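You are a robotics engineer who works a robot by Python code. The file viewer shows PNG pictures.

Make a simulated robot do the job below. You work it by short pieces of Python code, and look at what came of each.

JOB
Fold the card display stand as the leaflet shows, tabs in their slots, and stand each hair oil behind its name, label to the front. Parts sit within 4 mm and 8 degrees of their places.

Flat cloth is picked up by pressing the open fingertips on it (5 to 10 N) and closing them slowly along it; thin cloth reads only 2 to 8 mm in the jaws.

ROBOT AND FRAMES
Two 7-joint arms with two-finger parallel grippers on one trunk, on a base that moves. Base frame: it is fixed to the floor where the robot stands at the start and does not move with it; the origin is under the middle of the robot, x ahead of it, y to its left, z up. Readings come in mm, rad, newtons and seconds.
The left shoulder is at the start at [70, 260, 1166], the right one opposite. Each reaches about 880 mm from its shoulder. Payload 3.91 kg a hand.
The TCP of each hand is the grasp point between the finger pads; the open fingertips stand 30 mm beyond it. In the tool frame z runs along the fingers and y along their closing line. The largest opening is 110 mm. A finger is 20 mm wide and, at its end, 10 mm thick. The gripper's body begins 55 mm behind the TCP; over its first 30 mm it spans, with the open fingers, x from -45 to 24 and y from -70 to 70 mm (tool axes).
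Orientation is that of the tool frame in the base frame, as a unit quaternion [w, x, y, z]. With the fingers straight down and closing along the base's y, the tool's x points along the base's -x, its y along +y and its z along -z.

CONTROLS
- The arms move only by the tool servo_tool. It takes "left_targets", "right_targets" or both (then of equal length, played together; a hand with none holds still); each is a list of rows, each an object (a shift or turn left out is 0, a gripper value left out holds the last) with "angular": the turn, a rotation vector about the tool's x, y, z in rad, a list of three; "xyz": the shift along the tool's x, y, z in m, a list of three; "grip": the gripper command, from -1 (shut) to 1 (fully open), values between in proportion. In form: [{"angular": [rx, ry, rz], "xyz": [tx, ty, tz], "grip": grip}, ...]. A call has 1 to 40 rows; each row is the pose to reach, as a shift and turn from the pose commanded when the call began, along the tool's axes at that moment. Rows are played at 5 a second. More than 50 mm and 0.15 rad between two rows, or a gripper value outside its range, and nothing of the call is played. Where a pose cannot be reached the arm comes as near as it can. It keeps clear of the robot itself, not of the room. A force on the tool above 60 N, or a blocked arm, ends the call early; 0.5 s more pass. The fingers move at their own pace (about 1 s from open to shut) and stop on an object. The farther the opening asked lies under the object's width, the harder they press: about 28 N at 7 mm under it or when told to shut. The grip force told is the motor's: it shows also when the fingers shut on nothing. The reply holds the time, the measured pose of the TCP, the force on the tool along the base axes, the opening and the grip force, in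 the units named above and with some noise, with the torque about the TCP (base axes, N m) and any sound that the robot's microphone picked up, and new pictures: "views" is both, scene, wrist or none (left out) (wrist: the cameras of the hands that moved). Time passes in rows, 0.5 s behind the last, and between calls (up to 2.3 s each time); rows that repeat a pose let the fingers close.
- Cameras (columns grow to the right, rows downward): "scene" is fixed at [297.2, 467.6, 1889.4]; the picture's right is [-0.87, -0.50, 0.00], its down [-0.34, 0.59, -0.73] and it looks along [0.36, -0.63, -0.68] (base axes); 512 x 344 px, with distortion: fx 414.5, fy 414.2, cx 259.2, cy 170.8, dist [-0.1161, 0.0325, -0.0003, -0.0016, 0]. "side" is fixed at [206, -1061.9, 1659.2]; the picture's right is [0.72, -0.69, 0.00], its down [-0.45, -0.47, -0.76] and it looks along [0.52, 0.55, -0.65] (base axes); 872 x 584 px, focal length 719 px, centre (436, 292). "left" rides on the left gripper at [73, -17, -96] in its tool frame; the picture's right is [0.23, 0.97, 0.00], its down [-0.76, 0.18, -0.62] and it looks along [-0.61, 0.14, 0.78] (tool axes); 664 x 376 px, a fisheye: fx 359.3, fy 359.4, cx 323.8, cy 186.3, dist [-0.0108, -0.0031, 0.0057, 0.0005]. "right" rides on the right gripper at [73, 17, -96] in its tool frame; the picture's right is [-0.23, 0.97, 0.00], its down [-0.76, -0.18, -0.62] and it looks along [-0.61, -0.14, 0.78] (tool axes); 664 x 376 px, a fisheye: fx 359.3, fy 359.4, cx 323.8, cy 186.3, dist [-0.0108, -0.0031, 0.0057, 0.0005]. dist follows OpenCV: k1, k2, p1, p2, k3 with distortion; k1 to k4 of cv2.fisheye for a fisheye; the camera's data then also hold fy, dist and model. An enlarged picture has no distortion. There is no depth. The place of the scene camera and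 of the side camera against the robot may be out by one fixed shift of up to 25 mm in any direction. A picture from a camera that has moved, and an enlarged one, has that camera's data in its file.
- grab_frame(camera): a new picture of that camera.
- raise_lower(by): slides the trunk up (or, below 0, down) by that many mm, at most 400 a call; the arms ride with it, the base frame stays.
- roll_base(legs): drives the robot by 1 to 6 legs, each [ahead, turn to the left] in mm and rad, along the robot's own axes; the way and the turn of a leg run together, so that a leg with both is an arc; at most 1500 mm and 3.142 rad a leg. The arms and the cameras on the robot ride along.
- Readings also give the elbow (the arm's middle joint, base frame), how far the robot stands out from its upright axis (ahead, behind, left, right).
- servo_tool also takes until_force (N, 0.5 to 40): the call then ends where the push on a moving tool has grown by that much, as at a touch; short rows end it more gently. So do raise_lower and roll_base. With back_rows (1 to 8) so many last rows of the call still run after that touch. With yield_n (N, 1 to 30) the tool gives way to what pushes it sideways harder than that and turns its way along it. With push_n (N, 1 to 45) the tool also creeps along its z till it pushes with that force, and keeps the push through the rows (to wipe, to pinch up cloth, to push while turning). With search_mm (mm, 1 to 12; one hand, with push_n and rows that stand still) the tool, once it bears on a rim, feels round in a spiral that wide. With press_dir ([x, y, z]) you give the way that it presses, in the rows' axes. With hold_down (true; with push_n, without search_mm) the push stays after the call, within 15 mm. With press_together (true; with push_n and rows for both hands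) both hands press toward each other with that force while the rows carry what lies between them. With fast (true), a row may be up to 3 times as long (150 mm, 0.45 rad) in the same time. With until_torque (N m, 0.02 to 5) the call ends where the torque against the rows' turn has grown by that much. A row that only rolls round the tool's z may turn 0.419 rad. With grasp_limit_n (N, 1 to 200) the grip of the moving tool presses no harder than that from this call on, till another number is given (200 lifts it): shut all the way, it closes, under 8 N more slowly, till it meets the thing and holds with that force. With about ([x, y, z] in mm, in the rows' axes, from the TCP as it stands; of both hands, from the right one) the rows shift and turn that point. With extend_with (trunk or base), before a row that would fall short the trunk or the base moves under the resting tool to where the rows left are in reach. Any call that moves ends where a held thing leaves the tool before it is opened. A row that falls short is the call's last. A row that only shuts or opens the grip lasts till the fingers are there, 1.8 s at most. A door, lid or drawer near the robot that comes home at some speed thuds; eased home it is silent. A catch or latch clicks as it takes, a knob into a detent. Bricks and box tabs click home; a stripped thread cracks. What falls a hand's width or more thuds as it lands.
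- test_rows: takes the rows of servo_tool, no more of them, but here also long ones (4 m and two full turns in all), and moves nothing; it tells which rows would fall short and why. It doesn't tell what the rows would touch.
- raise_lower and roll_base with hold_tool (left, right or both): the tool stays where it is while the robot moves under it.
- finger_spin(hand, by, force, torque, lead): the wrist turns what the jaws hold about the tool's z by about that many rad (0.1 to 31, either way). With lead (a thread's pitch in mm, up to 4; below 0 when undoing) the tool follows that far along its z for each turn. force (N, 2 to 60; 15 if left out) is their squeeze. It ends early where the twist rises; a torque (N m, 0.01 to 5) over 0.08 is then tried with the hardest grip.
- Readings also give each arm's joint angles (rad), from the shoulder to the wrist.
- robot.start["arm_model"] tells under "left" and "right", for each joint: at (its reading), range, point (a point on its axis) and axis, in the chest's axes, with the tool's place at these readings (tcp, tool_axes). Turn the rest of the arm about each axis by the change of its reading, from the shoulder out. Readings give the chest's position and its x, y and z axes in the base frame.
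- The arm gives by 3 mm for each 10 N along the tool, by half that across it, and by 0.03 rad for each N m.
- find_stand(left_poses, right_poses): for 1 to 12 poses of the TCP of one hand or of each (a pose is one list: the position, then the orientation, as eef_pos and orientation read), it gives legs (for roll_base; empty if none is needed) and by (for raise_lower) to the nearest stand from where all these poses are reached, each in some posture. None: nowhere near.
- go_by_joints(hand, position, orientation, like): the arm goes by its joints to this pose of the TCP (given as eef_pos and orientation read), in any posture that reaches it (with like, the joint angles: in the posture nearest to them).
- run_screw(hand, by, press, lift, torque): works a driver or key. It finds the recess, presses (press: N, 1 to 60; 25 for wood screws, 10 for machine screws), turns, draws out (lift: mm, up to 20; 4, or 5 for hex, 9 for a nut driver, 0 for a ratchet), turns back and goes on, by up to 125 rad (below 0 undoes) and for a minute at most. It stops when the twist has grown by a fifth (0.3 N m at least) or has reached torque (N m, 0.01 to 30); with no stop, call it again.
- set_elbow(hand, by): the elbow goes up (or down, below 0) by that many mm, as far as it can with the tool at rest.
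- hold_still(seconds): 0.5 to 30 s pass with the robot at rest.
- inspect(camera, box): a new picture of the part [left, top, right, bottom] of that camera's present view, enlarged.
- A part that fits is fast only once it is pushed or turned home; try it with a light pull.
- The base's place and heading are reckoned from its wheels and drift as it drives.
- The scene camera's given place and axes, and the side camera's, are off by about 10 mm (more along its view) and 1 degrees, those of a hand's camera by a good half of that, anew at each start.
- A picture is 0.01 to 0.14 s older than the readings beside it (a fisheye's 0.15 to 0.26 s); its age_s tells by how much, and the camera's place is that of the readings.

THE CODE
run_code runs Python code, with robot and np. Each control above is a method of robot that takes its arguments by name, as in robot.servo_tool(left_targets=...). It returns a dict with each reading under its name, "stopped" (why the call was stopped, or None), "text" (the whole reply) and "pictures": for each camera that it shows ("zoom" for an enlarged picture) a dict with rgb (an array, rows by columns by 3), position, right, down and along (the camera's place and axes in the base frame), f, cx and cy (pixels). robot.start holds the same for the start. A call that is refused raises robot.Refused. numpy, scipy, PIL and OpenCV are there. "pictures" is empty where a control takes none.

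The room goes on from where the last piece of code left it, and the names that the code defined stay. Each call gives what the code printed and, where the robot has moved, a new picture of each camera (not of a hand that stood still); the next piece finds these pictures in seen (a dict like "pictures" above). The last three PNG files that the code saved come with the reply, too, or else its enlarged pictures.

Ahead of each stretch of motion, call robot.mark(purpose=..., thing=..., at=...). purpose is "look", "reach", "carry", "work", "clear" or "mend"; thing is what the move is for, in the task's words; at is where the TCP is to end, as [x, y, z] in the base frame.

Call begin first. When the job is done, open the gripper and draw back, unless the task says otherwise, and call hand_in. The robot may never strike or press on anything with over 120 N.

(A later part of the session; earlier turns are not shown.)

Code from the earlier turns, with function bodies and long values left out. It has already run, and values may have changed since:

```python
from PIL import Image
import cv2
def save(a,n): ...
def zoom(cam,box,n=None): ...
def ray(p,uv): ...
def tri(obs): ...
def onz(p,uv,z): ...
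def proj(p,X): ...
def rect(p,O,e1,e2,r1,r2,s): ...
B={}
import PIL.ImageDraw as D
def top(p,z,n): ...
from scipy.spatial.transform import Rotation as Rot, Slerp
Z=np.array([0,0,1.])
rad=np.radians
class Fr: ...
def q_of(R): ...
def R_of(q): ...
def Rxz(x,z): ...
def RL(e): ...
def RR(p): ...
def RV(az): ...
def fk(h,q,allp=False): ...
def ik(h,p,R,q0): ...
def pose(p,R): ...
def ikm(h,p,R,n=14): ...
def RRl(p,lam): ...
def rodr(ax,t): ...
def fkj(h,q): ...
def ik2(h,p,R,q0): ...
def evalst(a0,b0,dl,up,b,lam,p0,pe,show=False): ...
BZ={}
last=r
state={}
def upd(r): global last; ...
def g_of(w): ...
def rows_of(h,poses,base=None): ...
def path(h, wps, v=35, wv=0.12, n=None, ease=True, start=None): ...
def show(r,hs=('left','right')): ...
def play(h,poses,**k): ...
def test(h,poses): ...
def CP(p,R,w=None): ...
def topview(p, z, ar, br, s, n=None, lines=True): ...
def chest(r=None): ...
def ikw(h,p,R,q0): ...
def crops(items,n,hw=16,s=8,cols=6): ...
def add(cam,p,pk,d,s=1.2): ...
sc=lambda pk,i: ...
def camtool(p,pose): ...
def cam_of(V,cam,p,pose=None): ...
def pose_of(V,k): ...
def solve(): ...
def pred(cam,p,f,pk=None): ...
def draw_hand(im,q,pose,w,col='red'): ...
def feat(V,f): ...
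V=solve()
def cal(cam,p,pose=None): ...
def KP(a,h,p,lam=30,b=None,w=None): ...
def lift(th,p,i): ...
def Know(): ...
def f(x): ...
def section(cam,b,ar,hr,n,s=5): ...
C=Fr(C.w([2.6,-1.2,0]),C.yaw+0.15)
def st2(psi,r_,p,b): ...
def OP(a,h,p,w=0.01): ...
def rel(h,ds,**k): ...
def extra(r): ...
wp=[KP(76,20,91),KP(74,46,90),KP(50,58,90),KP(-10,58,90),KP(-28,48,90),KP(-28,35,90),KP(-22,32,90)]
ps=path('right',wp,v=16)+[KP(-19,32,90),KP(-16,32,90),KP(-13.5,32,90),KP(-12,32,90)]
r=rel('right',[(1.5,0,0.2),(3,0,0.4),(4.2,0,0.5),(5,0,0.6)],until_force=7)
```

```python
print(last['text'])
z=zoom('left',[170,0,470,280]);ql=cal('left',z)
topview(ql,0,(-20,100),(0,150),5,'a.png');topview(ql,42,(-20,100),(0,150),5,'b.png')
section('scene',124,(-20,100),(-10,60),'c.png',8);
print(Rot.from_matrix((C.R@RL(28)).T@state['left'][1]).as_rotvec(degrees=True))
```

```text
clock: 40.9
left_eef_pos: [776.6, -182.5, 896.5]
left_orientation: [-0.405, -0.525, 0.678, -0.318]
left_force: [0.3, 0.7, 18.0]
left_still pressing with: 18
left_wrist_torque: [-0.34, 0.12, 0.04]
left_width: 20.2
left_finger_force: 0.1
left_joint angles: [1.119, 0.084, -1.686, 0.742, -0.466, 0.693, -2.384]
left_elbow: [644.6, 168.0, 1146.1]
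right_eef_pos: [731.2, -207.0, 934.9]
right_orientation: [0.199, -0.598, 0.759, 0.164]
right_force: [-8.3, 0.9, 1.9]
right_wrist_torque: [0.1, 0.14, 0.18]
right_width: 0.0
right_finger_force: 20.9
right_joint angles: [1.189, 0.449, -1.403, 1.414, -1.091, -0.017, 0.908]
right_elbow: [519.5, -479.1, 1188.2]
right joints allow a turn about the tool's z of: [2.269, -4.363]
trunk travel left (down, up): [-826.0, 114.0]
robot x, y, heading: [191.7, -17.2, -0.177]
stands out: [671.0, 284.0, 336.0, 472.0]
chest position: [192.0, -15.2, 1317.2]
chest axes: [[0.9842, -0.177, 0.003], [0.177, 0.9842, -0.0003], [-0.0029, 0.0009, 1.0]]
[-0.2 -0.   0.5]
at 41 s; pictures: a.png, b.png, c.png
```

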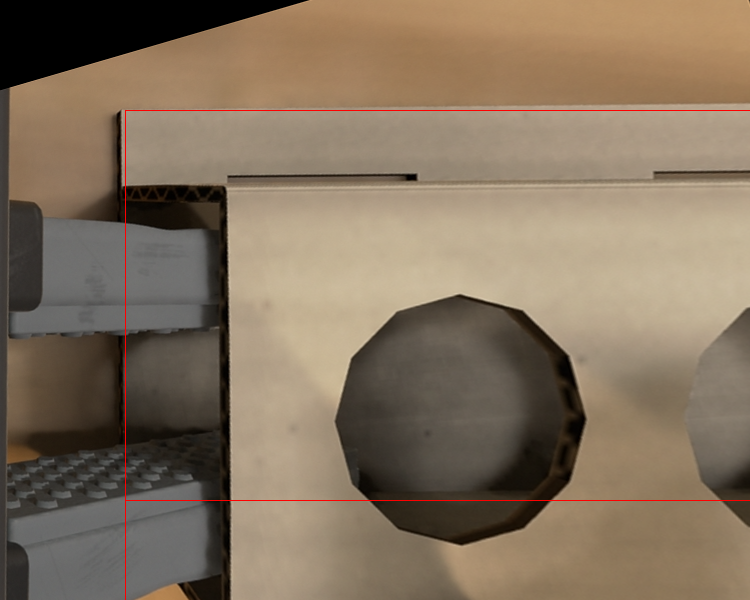

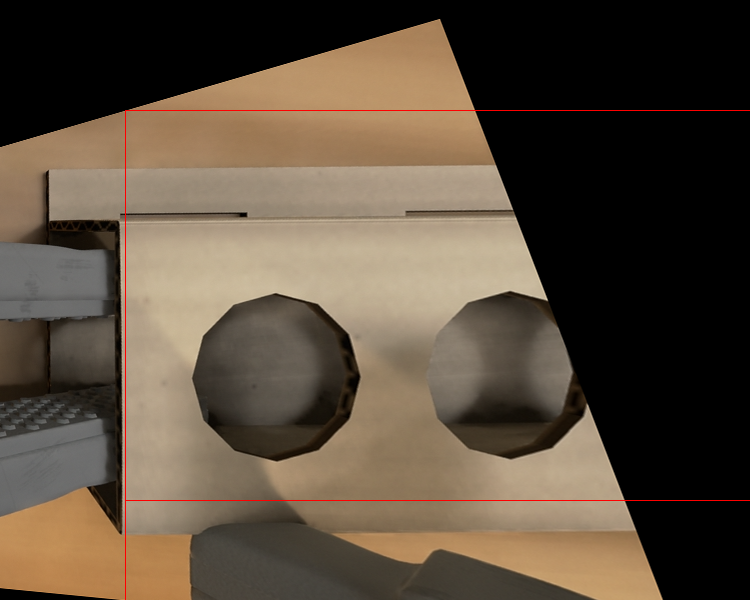

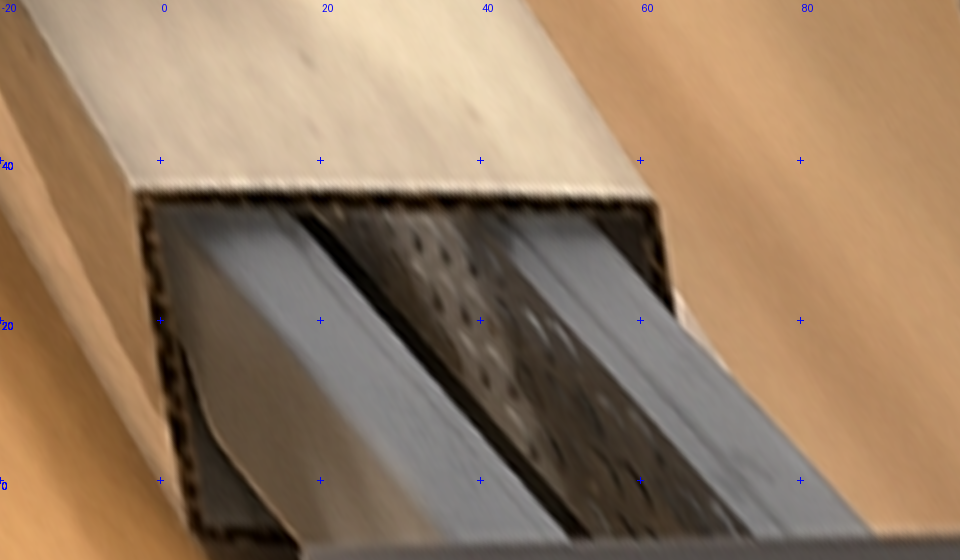

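```python
robot.mark(purpose='work',thing='card display stand (hold the floor panel down harder)',at=state['left'][0].tolist())
dn=(state['left'][1].T@-Z).tolist()
r=upd(robot.servo_tool(left_targets=[{'grip':-1}]*4,push_n=32,press_dir=dn,hold_down=True));show(r);extra(r)
section('side',-124,(-20,100),(-10,60),'c.png',8)
robot.mark(purpose='work',thing='card display stand (push the box square)',at=(state['right'][0]+C.R@[6,0,0]).tolist())
r=rel('right',[(1.5,0,0),(3,0,0.1),(4.6,0,0.2),(6,0,0.3)],until_force=9);print(Know());extra(r)
section('side',-124,(-20,100),(-10,60),'a.png',8);zoom('left',[150,20,470,290],'b.png')
```

```text
t 42.3 stopped: None {}
  left [ 28.5 120.7  22.2] F [ 0.5 -0.6 31. ] T [-0.65, 0.15, -0.01] w 0.0 19.9
  right [-12.1  86.9  60.8] F [-6.5 -0.4 -0.1] T [0.0, 0.12, 0.14] w 0.0 19.5
["left joints allow a turn about the tool's z of: [1.571, -5.934]"]
t 43.6 stopped: None {}
  left [ 28.3 120.8  22.1] F [ 0.9 -0.4 31.9] T [-0.69, 0.19, 0.04] w 0.0 20.2
  right [-10.1  87.1  60.9] F [-13.    0.3  -0.5] T [0.06, 0.28, 0.11] w 0.0 19.8
[-10.7  93.3  30. ]
["right joints allow a turn about the tool's z of: [2.269, -4.363]"]
at 44 s; pictures: scene, left, side, c.png, a.png, b.png
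```

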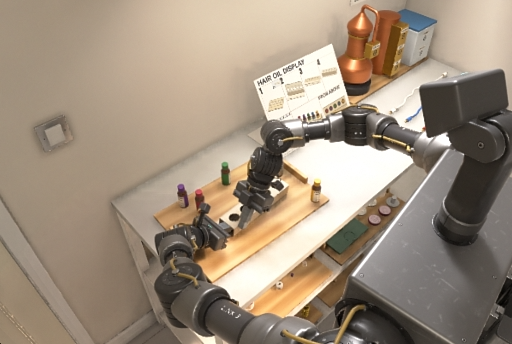

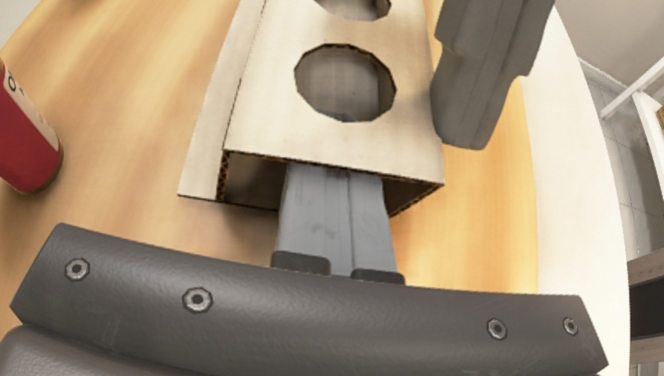

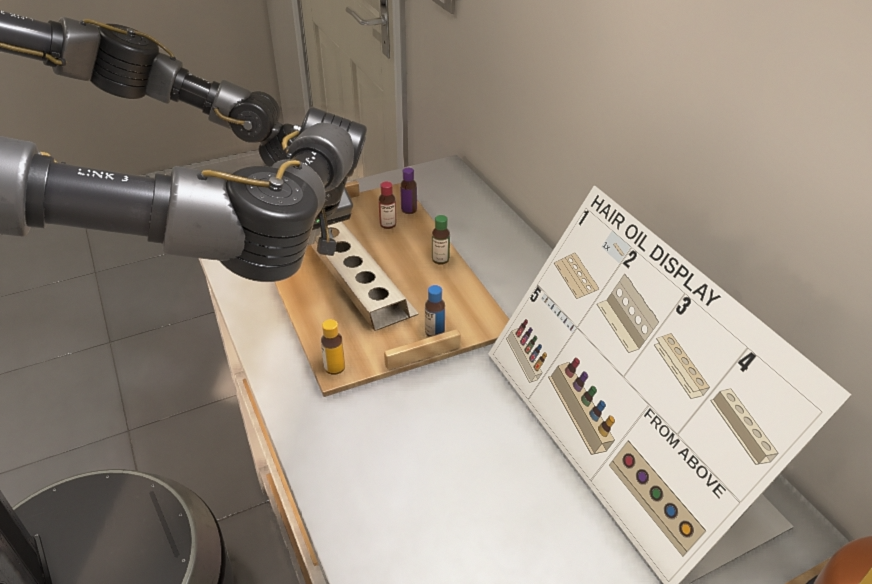

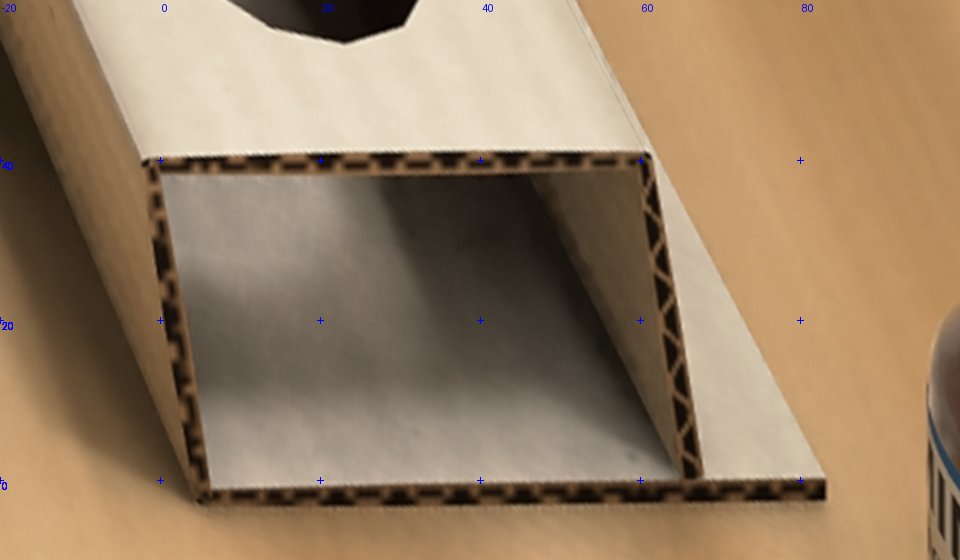

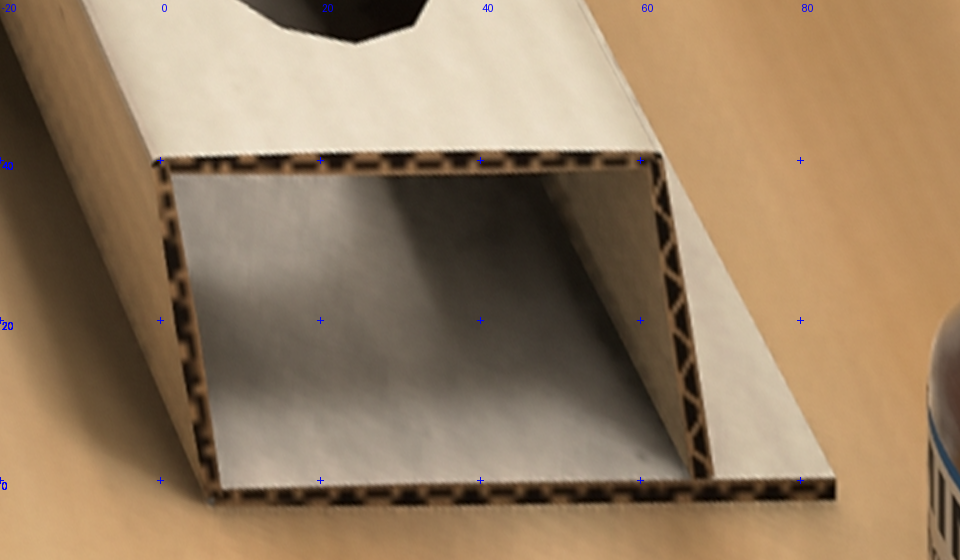

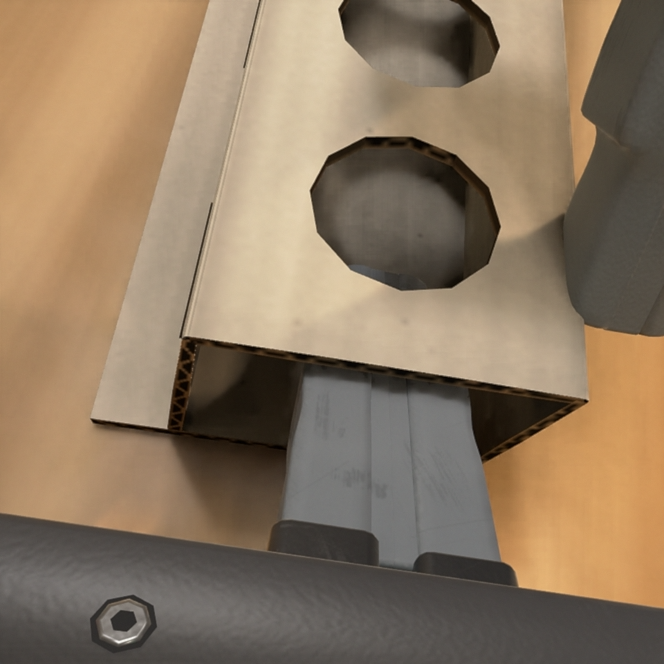

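```python
z=zoom('left',[150,20,470,290]);ql=cal('left',z)
print(C.l(onz(ql,(92,419),C.o[2])),C.l(onz(ql,(208,2),C.o[2])),C.l(onz(ql,(589,399),C.o[2]+41.6)),C.l(onz(ql,(168,429),C.o[2])))
robot.mark(purpose='mend',thing='card display stand (pinch the leaning box square)',at=C.w([31,84,34]).tolist())
def TP(a,kh,p,w,b=90):
    x=KP(a,kh,p,b=b,w=0.01);return (x[0],x[1],w)
# the command is about 5 mm ahead of the loaded hand
cmd=(state['right'][0]+C.R@[4,0,0],state['right'][1])
ps=path('right',[TP(-19,38,90,0),TP(-17,54,90,30),TP(5,60,90,92),TP(31,54,91,92)],v=12,start=cmd)
r=upd(robot.servo_tool(right_targets=rows_of('right',ps,cmd)));show(r);extra(r)
section('side',-124,(-20,100),(-10,60),'a.png',8)
z=zoom('left',[170,0,470,280]);ql=cal('left',z)
topview(ql,41.6,(-20,100),(0,150),5,'b.png');
```

```text
[ 81.7 126.    0. ] [83.9 -3.4  0. ] [ -3.2 125.1  41.6] [ 66.7 125.7   0. ]
t 46.6 stopped: None {}
  left [ 29.7 122.1  22.4] F [ 1.5  0.3 31. ] T [-0.69, 0.14, 0.02] w 0.0 20.1
  right [33.9 83.8 86.2] F [-0.4  1.   0.4] T [0.01, -0.01, -0.04] w 91.3 0.0
["right joints allow a turn about the tool's z of: [2.269, -4.363]"]
at 47 s; pictures: scene, right, side, a.png, b.png
```

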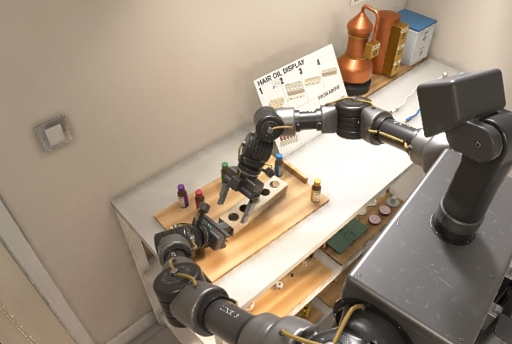

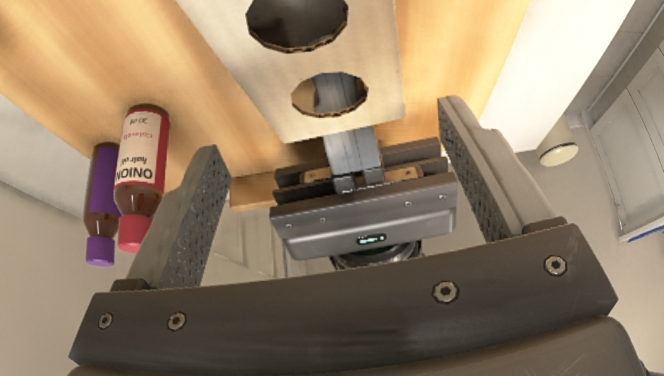

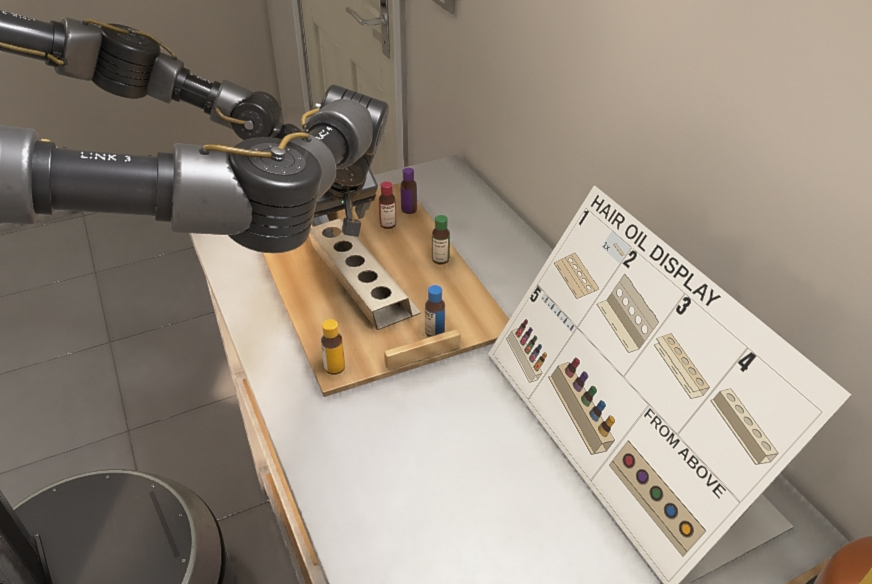

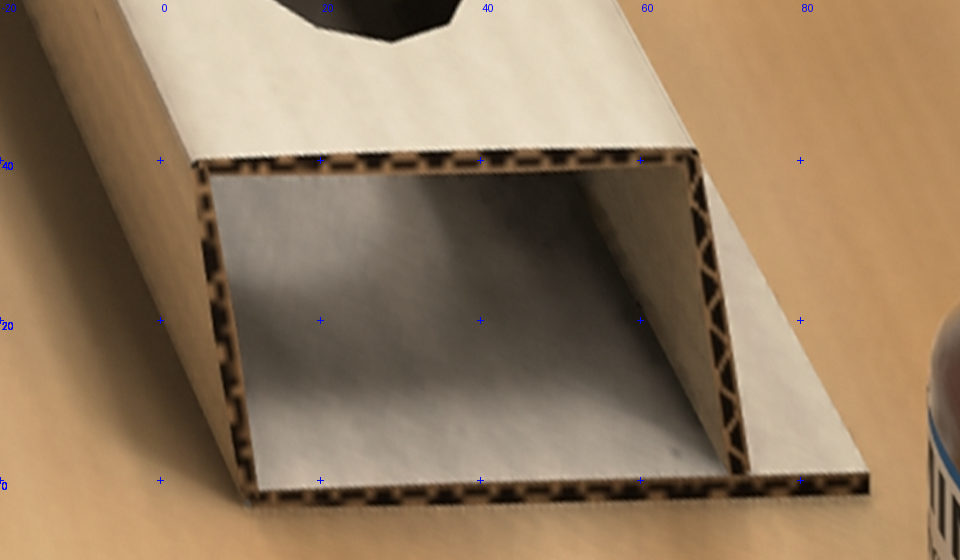

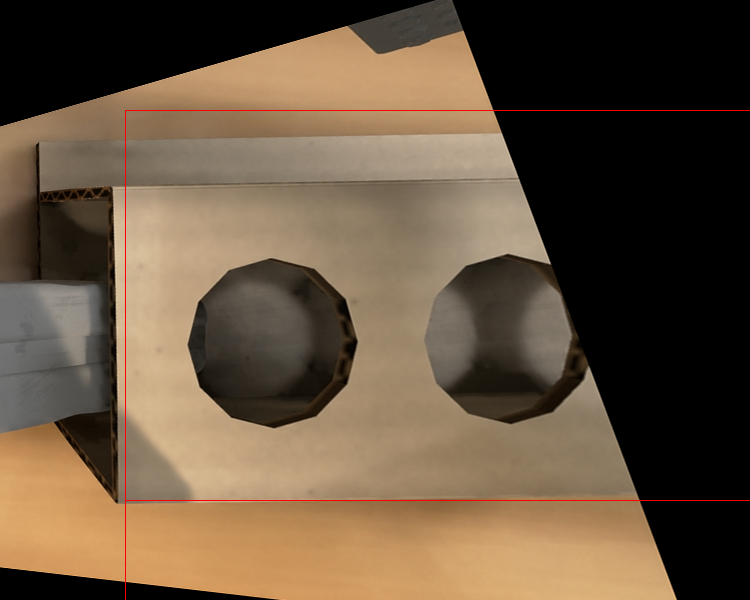

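```python
C=Fr(C.w([8.4,1.5,0]),C.yaw+1.0)
ps=path('right',[TP(29.5,3.5,91.5,80)],v=14)
r=play('right',ps);extra(r)
p,R=state['right']
r=upd(robot.servo_tool(right_targets=[{'grip':g_of(w)} for w in(76,72,68,64,60,57,57)],grasp_limit_n=20));show(r);extra(r)
section('side',-125,(-20,100),(-10,60),'a.png',8);zoom('left',[150,20,470,290],'b.png')
```

```text
t 48.2 stopped: None {}
  left [ 23.3 120.2  22.4] F [-0.1  0.1 30.8] T [-0.67, 0.18, 0.04] w 0.0 19.6
  right [32.1 83.5 34.3] F [ 0.2  0.8 -0.3] T [-0.03, -0.03, 0.0] w 79.9 0.2
["right joints allow a turn about the tool's z of: [2.618, -4.363]"]
t 50.1 stopped: None {}
  left [ 22.6 117.7  23. ] F [ 0.2 -1.1 29.5] T [-0.67, 0.12, 0.0] w 0.0 20.0
  right [27.8 83.1 34.5] F [-7.6 -0.7  1.2] T [0.0, -0.06, 0.1] w 70.7 17.9
["right joints allow a turn about the tool's z of: [2.618, -4.363]"]
at 50 s; pictures: scene, right, side, a.png, b.png
```

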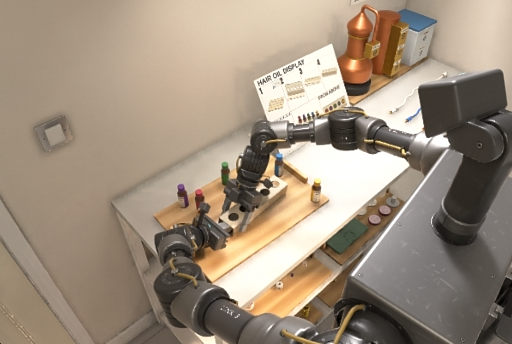

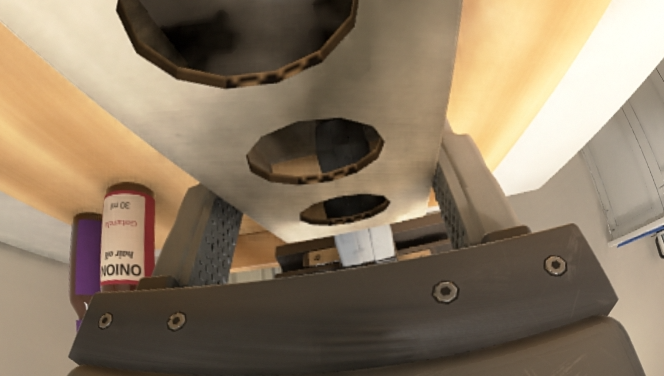

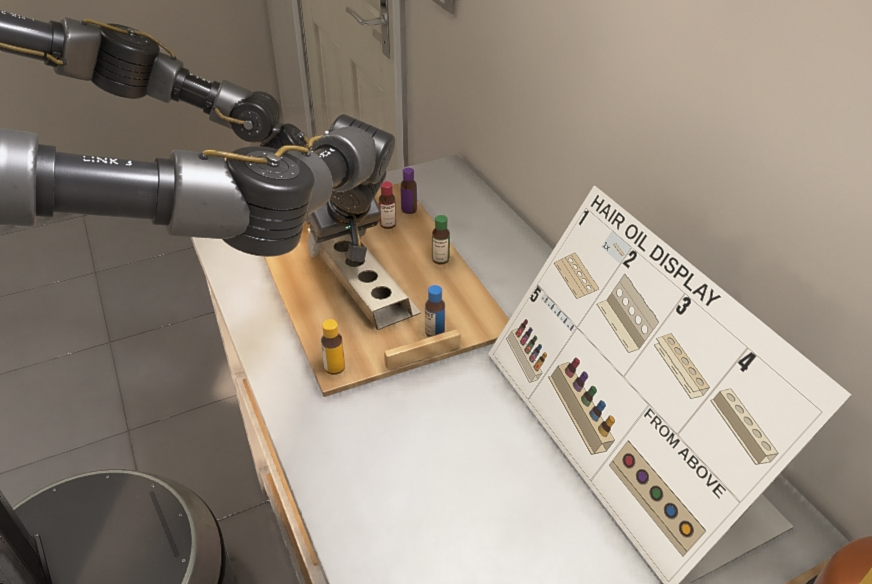

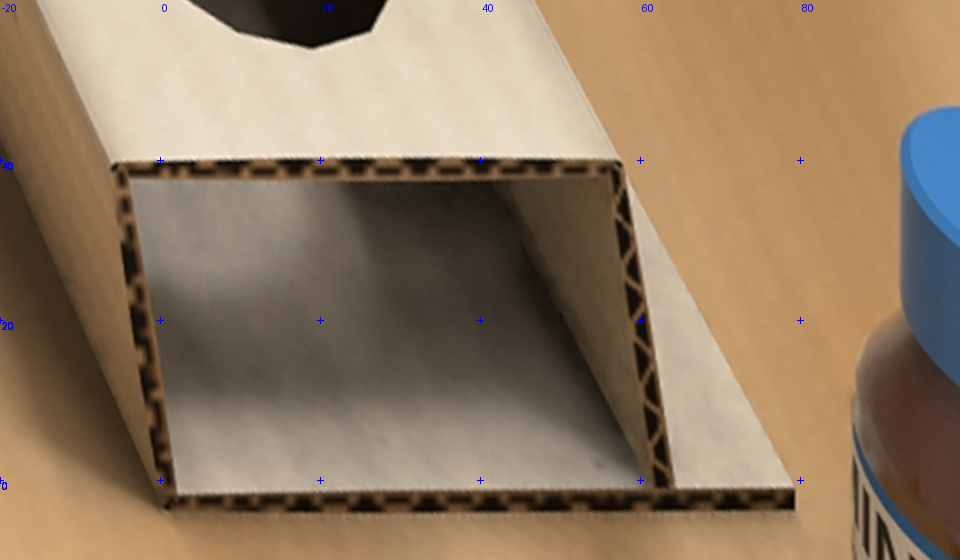

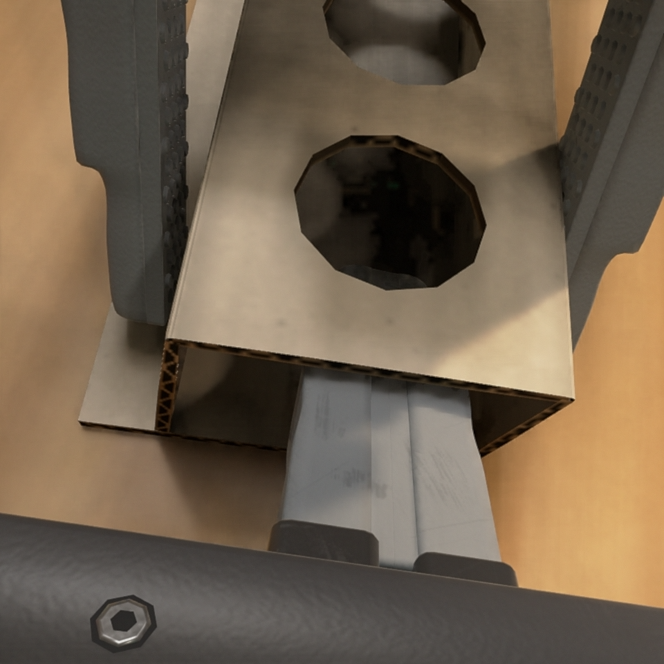

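```python
p,R=state['right']
ps=[(p+C.R@np.array([d,0,0]),R,0) for d in(-1,-2,-3,-3,-3)]
r=play('right',ps,grasp_limit_n=27);extra(r)
section('side',-126.5,(-20,100),(-10,60),'a.png',8);zoom('left',[150,20,470,290],'b.png')
```

```text
t 51.2 stopped: None {}
  left [ 22.8 117.8  23. ] F [-0.2  0.2 30.8] T [-0.69, 0.13, 0.02] w 0.0 20.1
  right [27.6 83.2 34.7] F [-2.  -0.3  0. ] T [0.0, -0.08, -0.03] w 69.7 25.0
["right joints allow a turn about the tool's z of: [2.618, -4.363]"]
at 51 s; pictures: scene, side, a.png, b.png
```

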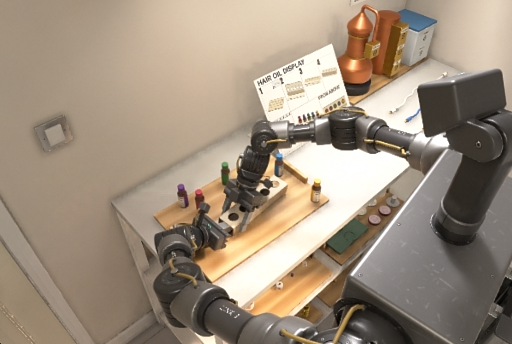

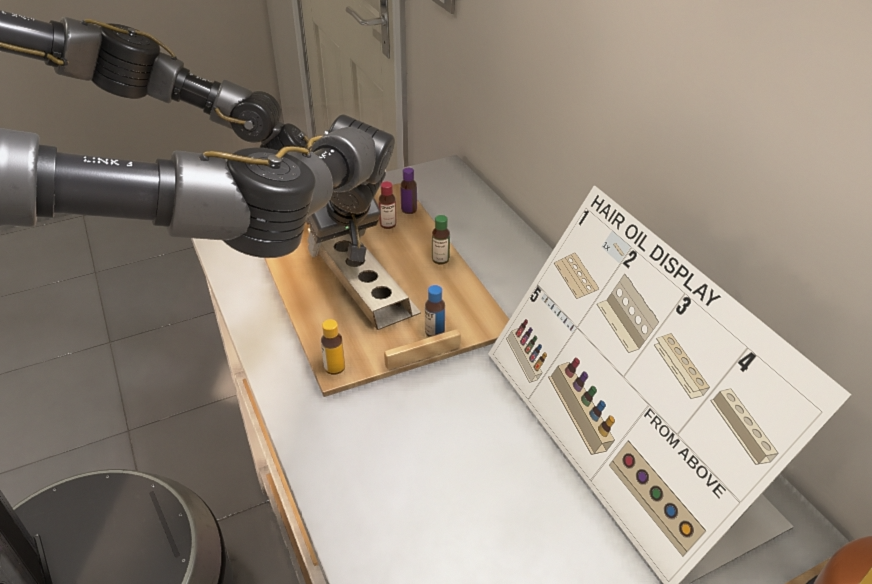

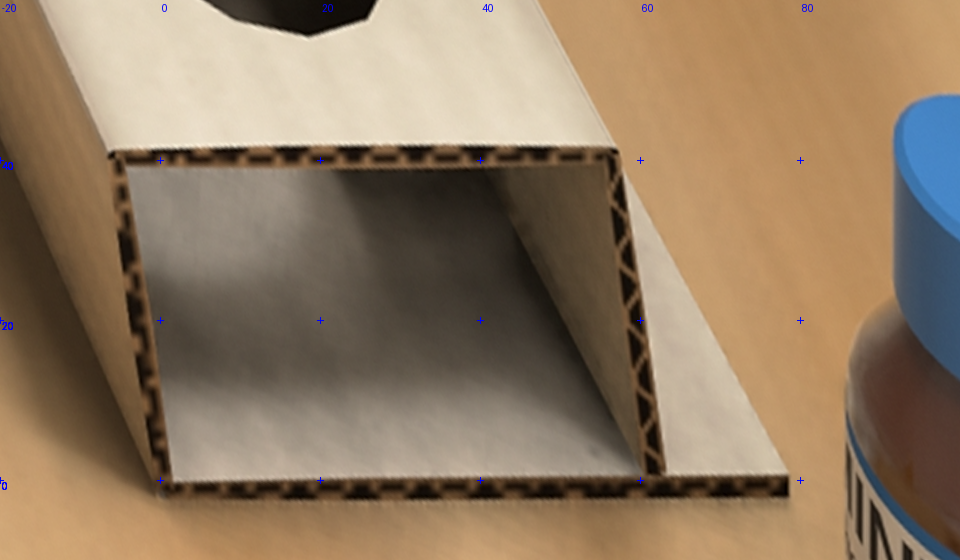

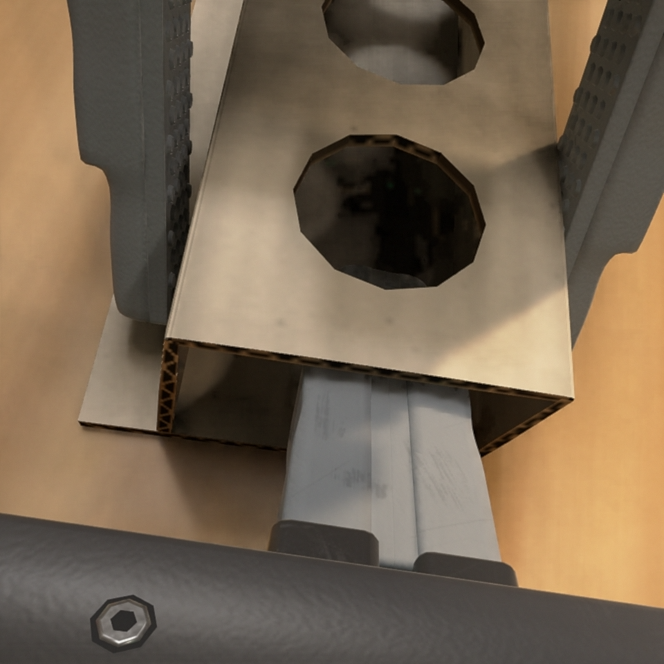

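```python
p,R=state['right']
ps=[(p+C.R@np.array([d,0,0]),R,0) for d in(1.5,3,4.5,6,7,7)]
r=play('right',ps,grasp_limit_n=35);extra(r)
section('side',-126.5,(-20,100),(-10,60),'a.png',8);zoom('left',[150,20,470,290],'b.png')
```

```text
t 52.5 stopped: None {}
  left [ 21.5 119.3  22.7] F [ 0.4  0.2 30.8] T [-0.69, 0.16, -0.02] w 0.0 20.1
  right [28.4 83.3 34.1] F [-12.9  -1.2   2. ] T [0.0, -0.05, 0.04] w 68.9 22.5
["right joints allow a turn about the tool's z of: [2.618, -4.363]"]
at 53 s; pictures: scene, side, a.png, b.png
```

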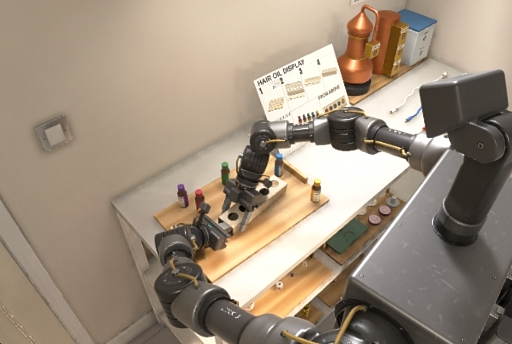

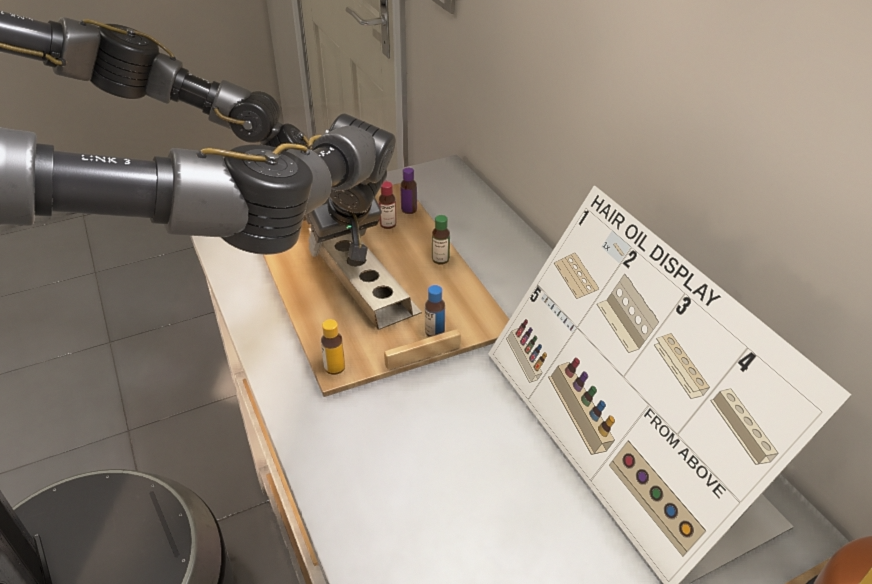

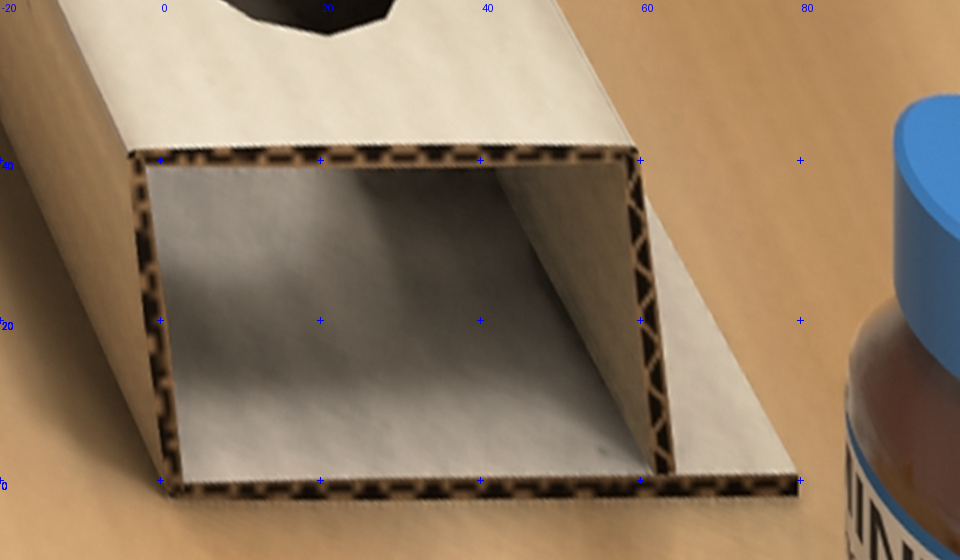

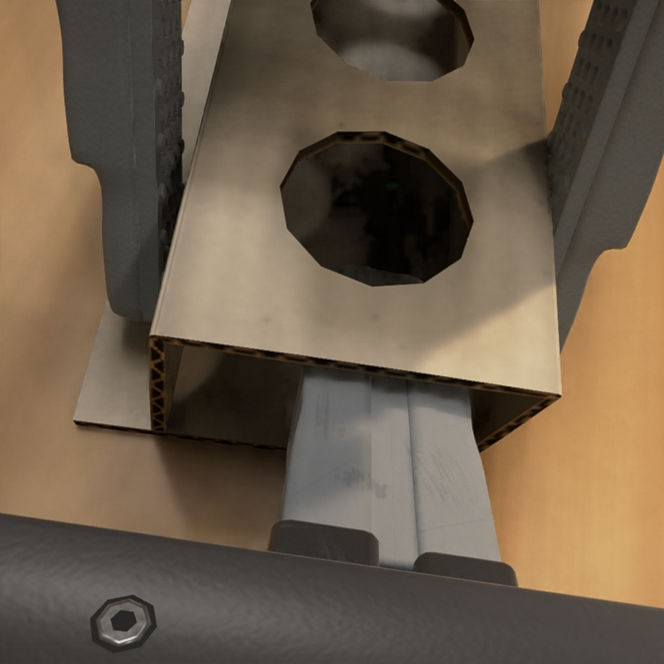

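```python
dn=(state['left'][1].T@-Z).tolist()
r=upd(robot.servo_tool(left_targets=[{}]*2,push_n=43,press_dir=dn,hold_down=True));show(r)
p,R=state['right']
ps=[(p+C.R@np.array([d,0,-d*0.25]),R) for d in(1,2,3,4,5,5)]
r=play('right',ps);extra(r)
section('side',-126.5,(-20,100),(-10,60),'a.png',8);zoom('left',[150,20,470,290],'b.png')
```

```text
t 53.2 stopped: None {}
  left [ 21.8 119.5  22.4] F [-0.9  0.3 41.7] T [-0.9, 0.22, 0.0] w 0.0 20.7
  right [28.8 83.2 34.1] F [-9.5 -0.5  1.2] T [0.01, -0.04, 0.08] w 68.9 22.7
t 54.7 stopped: None {}
  left [ 21.9 119.   22.3] F [ 1.1 -0.5 42.6] T [-0.88, 0.23, 0.05] w 0.0 20.3
  right [32.8 82.2 34.8] F [-14.4  -1.7   3.8] T [0.04, 0.02, 0.16] w 64.7 27.9
["right joints allow a turn about the tool's z of: [2.793, -4.363]"]
at 55 s; pictures: scene, right, side, a.png, b.png
```

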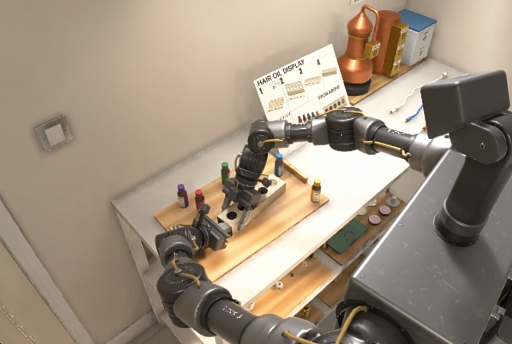

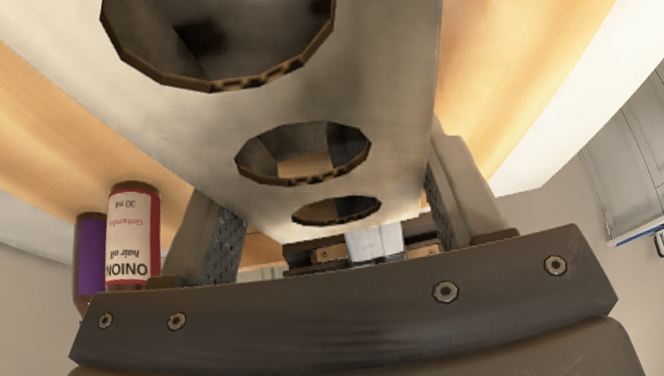

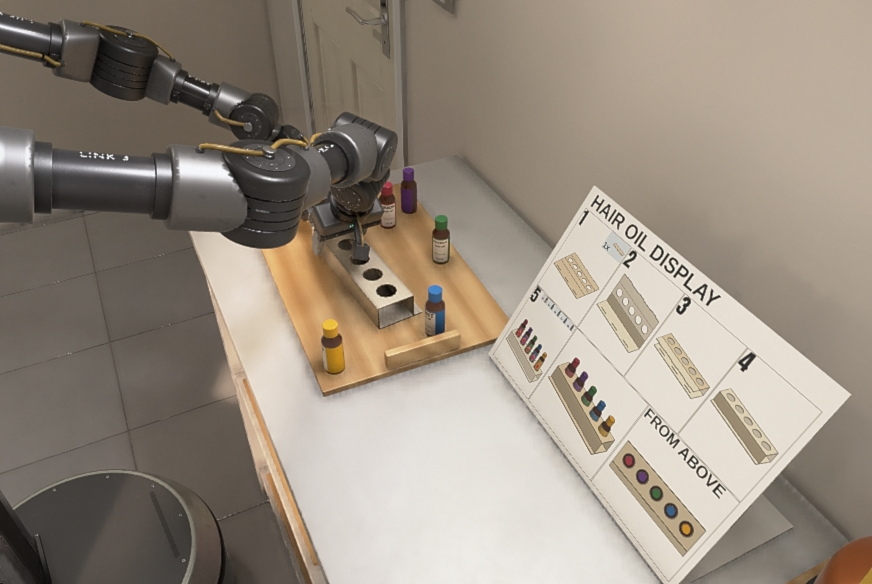

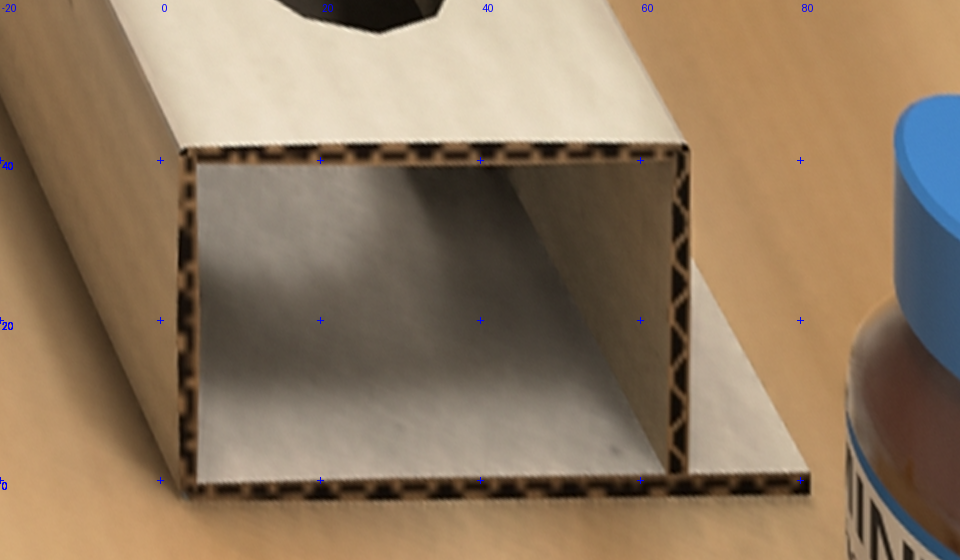

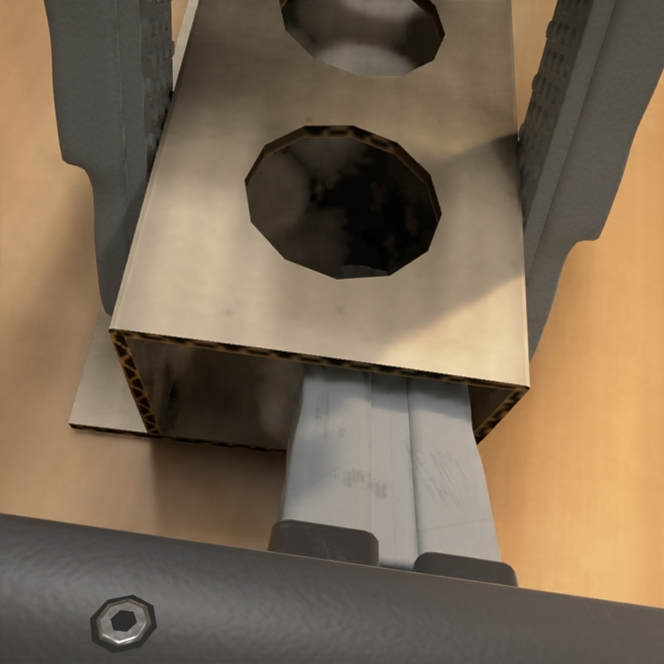

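```python
robot.mark(purpose='clear',thing='card display stand',at=(state['right'][0]).tolist())
r=rel('right',[(-3,0,0.4),(-6,0,0.8),(-7.5,0,1)])
robot.mark(purpose='clear',thing='card display stand',at=C.w([-30,300,190]).tolist())
dn=(state['left'][1].T@-Z).tolist()
r=upd(robot.servo_tool(left_targets=[{}]*3,push_n=2,press_dir=dn));show(r)
if r['left_force'][2]<8:
    p,R=state['left']
    ps=[(p+C.R@np.array(d),R) for d in[(1,3,1.5),(2,10,4),(2,22,9),(2,40,18)]]
    ps+=path('left',[(p+C.R@np.array([-3,75,50]),R),(C.w([-30,300,190]),R)],start=ps[-1],ease=True,v=40)[1:]
    r=play('left',ps);extra(r)
    section('side',-126.5,(-20,100),(-10,60),'a.png',8)
```

```text
t 55.5 stopped: None {}
  left [ 23.3 119.   22.4] F [-2.6  0.  45.7] T [-1.0, 0.27, -0.04] w 0.0 20.4
  right [32.9 82.2 34.8] F [2.7 0.9 0.2] T [0.05, 0.08, 0.3] w 64.7 27.0
t 56.4 stopped: None {}
  left [ 21.4 119.7  23.6] F [ 0.6 -0.8  8.1] T [-0.19, 0.01, 0.01] w 0.0 20.0
  right [33.1 82.2 34.9] F [-5.2 -0.2  4.8] T [0.12, -0.02, 0.21] w 64.7 27.6
at 56 s; pictures: scene, side
```

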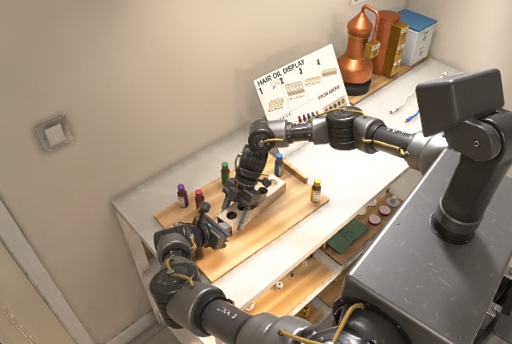

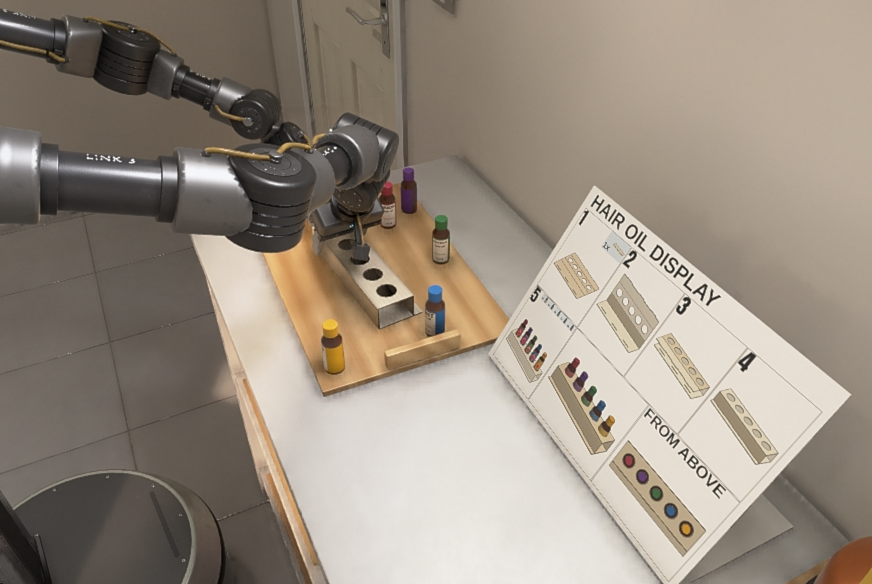

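```python
p,R=state['left']
ps=[(p+C.R@np.array(d),R) for d in[(1,1,3),(2,8,5.5),(2,21,11),(2,40,20)]]
ps+=path('left',[(p+C.R@np.array([-3,75,52]),R),(C.w([-30,300,190]),R)],start=ps[-1],ease=True,v=40)[1:]
r=play('left',ps);extra(r)
section('side',-126.5,(-20,100),(-10,60),'a.png',8)
# label directions from the start pictures
BW={k:np.r_[V[k],V['card'][2]+V['caph'][0]] for k in B}
def unwrap(q,c,rr=15.,s=3):
    az=np.arange(0,360,1/3.);h=np.arange(65,-3,-1/s);A,Hh=np.meshgrid(rad(az),h)
    n=np.stack([np.cos(A),np.sin(A),0*A],-1);X=np.array([c[0],c[1],C.o[2]])+rr*n+Hh[...,None]*Z-q['position']
    u=q['cx']+q['f']*(X@q['right'])/(X@q['along']);v=q['cy']+q['f']*(X@q['down'])/(X@q['along'])
    im=cv2.remap(q['rgb'],u.astype(np.float32),v.astype(np.float32),cv2.INTER_CUBIC);im[(n*X).sum(-1)>0]=0
    return im
ims=[]
for k in B:
    a=unwrap(cal('side',BZ[k][0]),BW[k],s=2);b=unwrap(cal('scene',BZ[k][1]),BW[k],s=2);ims+=[a[10:],b[10:]]
im=Image.fromarray(np.vstack(ims));d=D.Draw(im)
for a in range(0,360,30):
    for j in range(10): d.line([a*3,j*126,a*3,j*126+6],fill='white');d.text((a*3+2,j*126),str(a),fill='white')
im.save('b.png')
# bottle profile
ims=[]
for k in B:
    q=cal('side',BZ[k][0]);dv=BW[k]-q['position'];e1=np.cross(dv,Z);e1/=np.linalg.norm(e1)
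    im=Image.fromarray(q['rgb']);d=D.Draw(im)
    for rr,h in[(10.5,85.2),(10.5,67),(15,52),(15,-1)]:
        d.line([tuple(proj(q,[BW[k][0]+rr*np.cos(t),BW[k][1]+rr*np.sin(t),C.o[2]+h])) for t in np.linspace(0,6.2832,40)],fill='cyan')
    ims.append(np.array(im)[60:530,436-110:436+110])
save(cv2.resize(np.hstack(ims),None,fx=1.5,fy=1.5),'c.png')
```

```text
t 59.1 stopped: None {}
  left [-30.  298.9 188.3] F [-0.1 -0.4  0.1] T [-0.03, 0.0, 0.02] w 0.0 20.5
  right [36.  82.4 35. ] F [-0.7  0.2  5.4] T [0.15, -0.01, 0.02] w 64.5 27.4
["left joints allow a turn about the tool's z of: [1.222, -5.585]"]
at 59 s; pictures: scene, left, side, a.png, b.png, c.png
```

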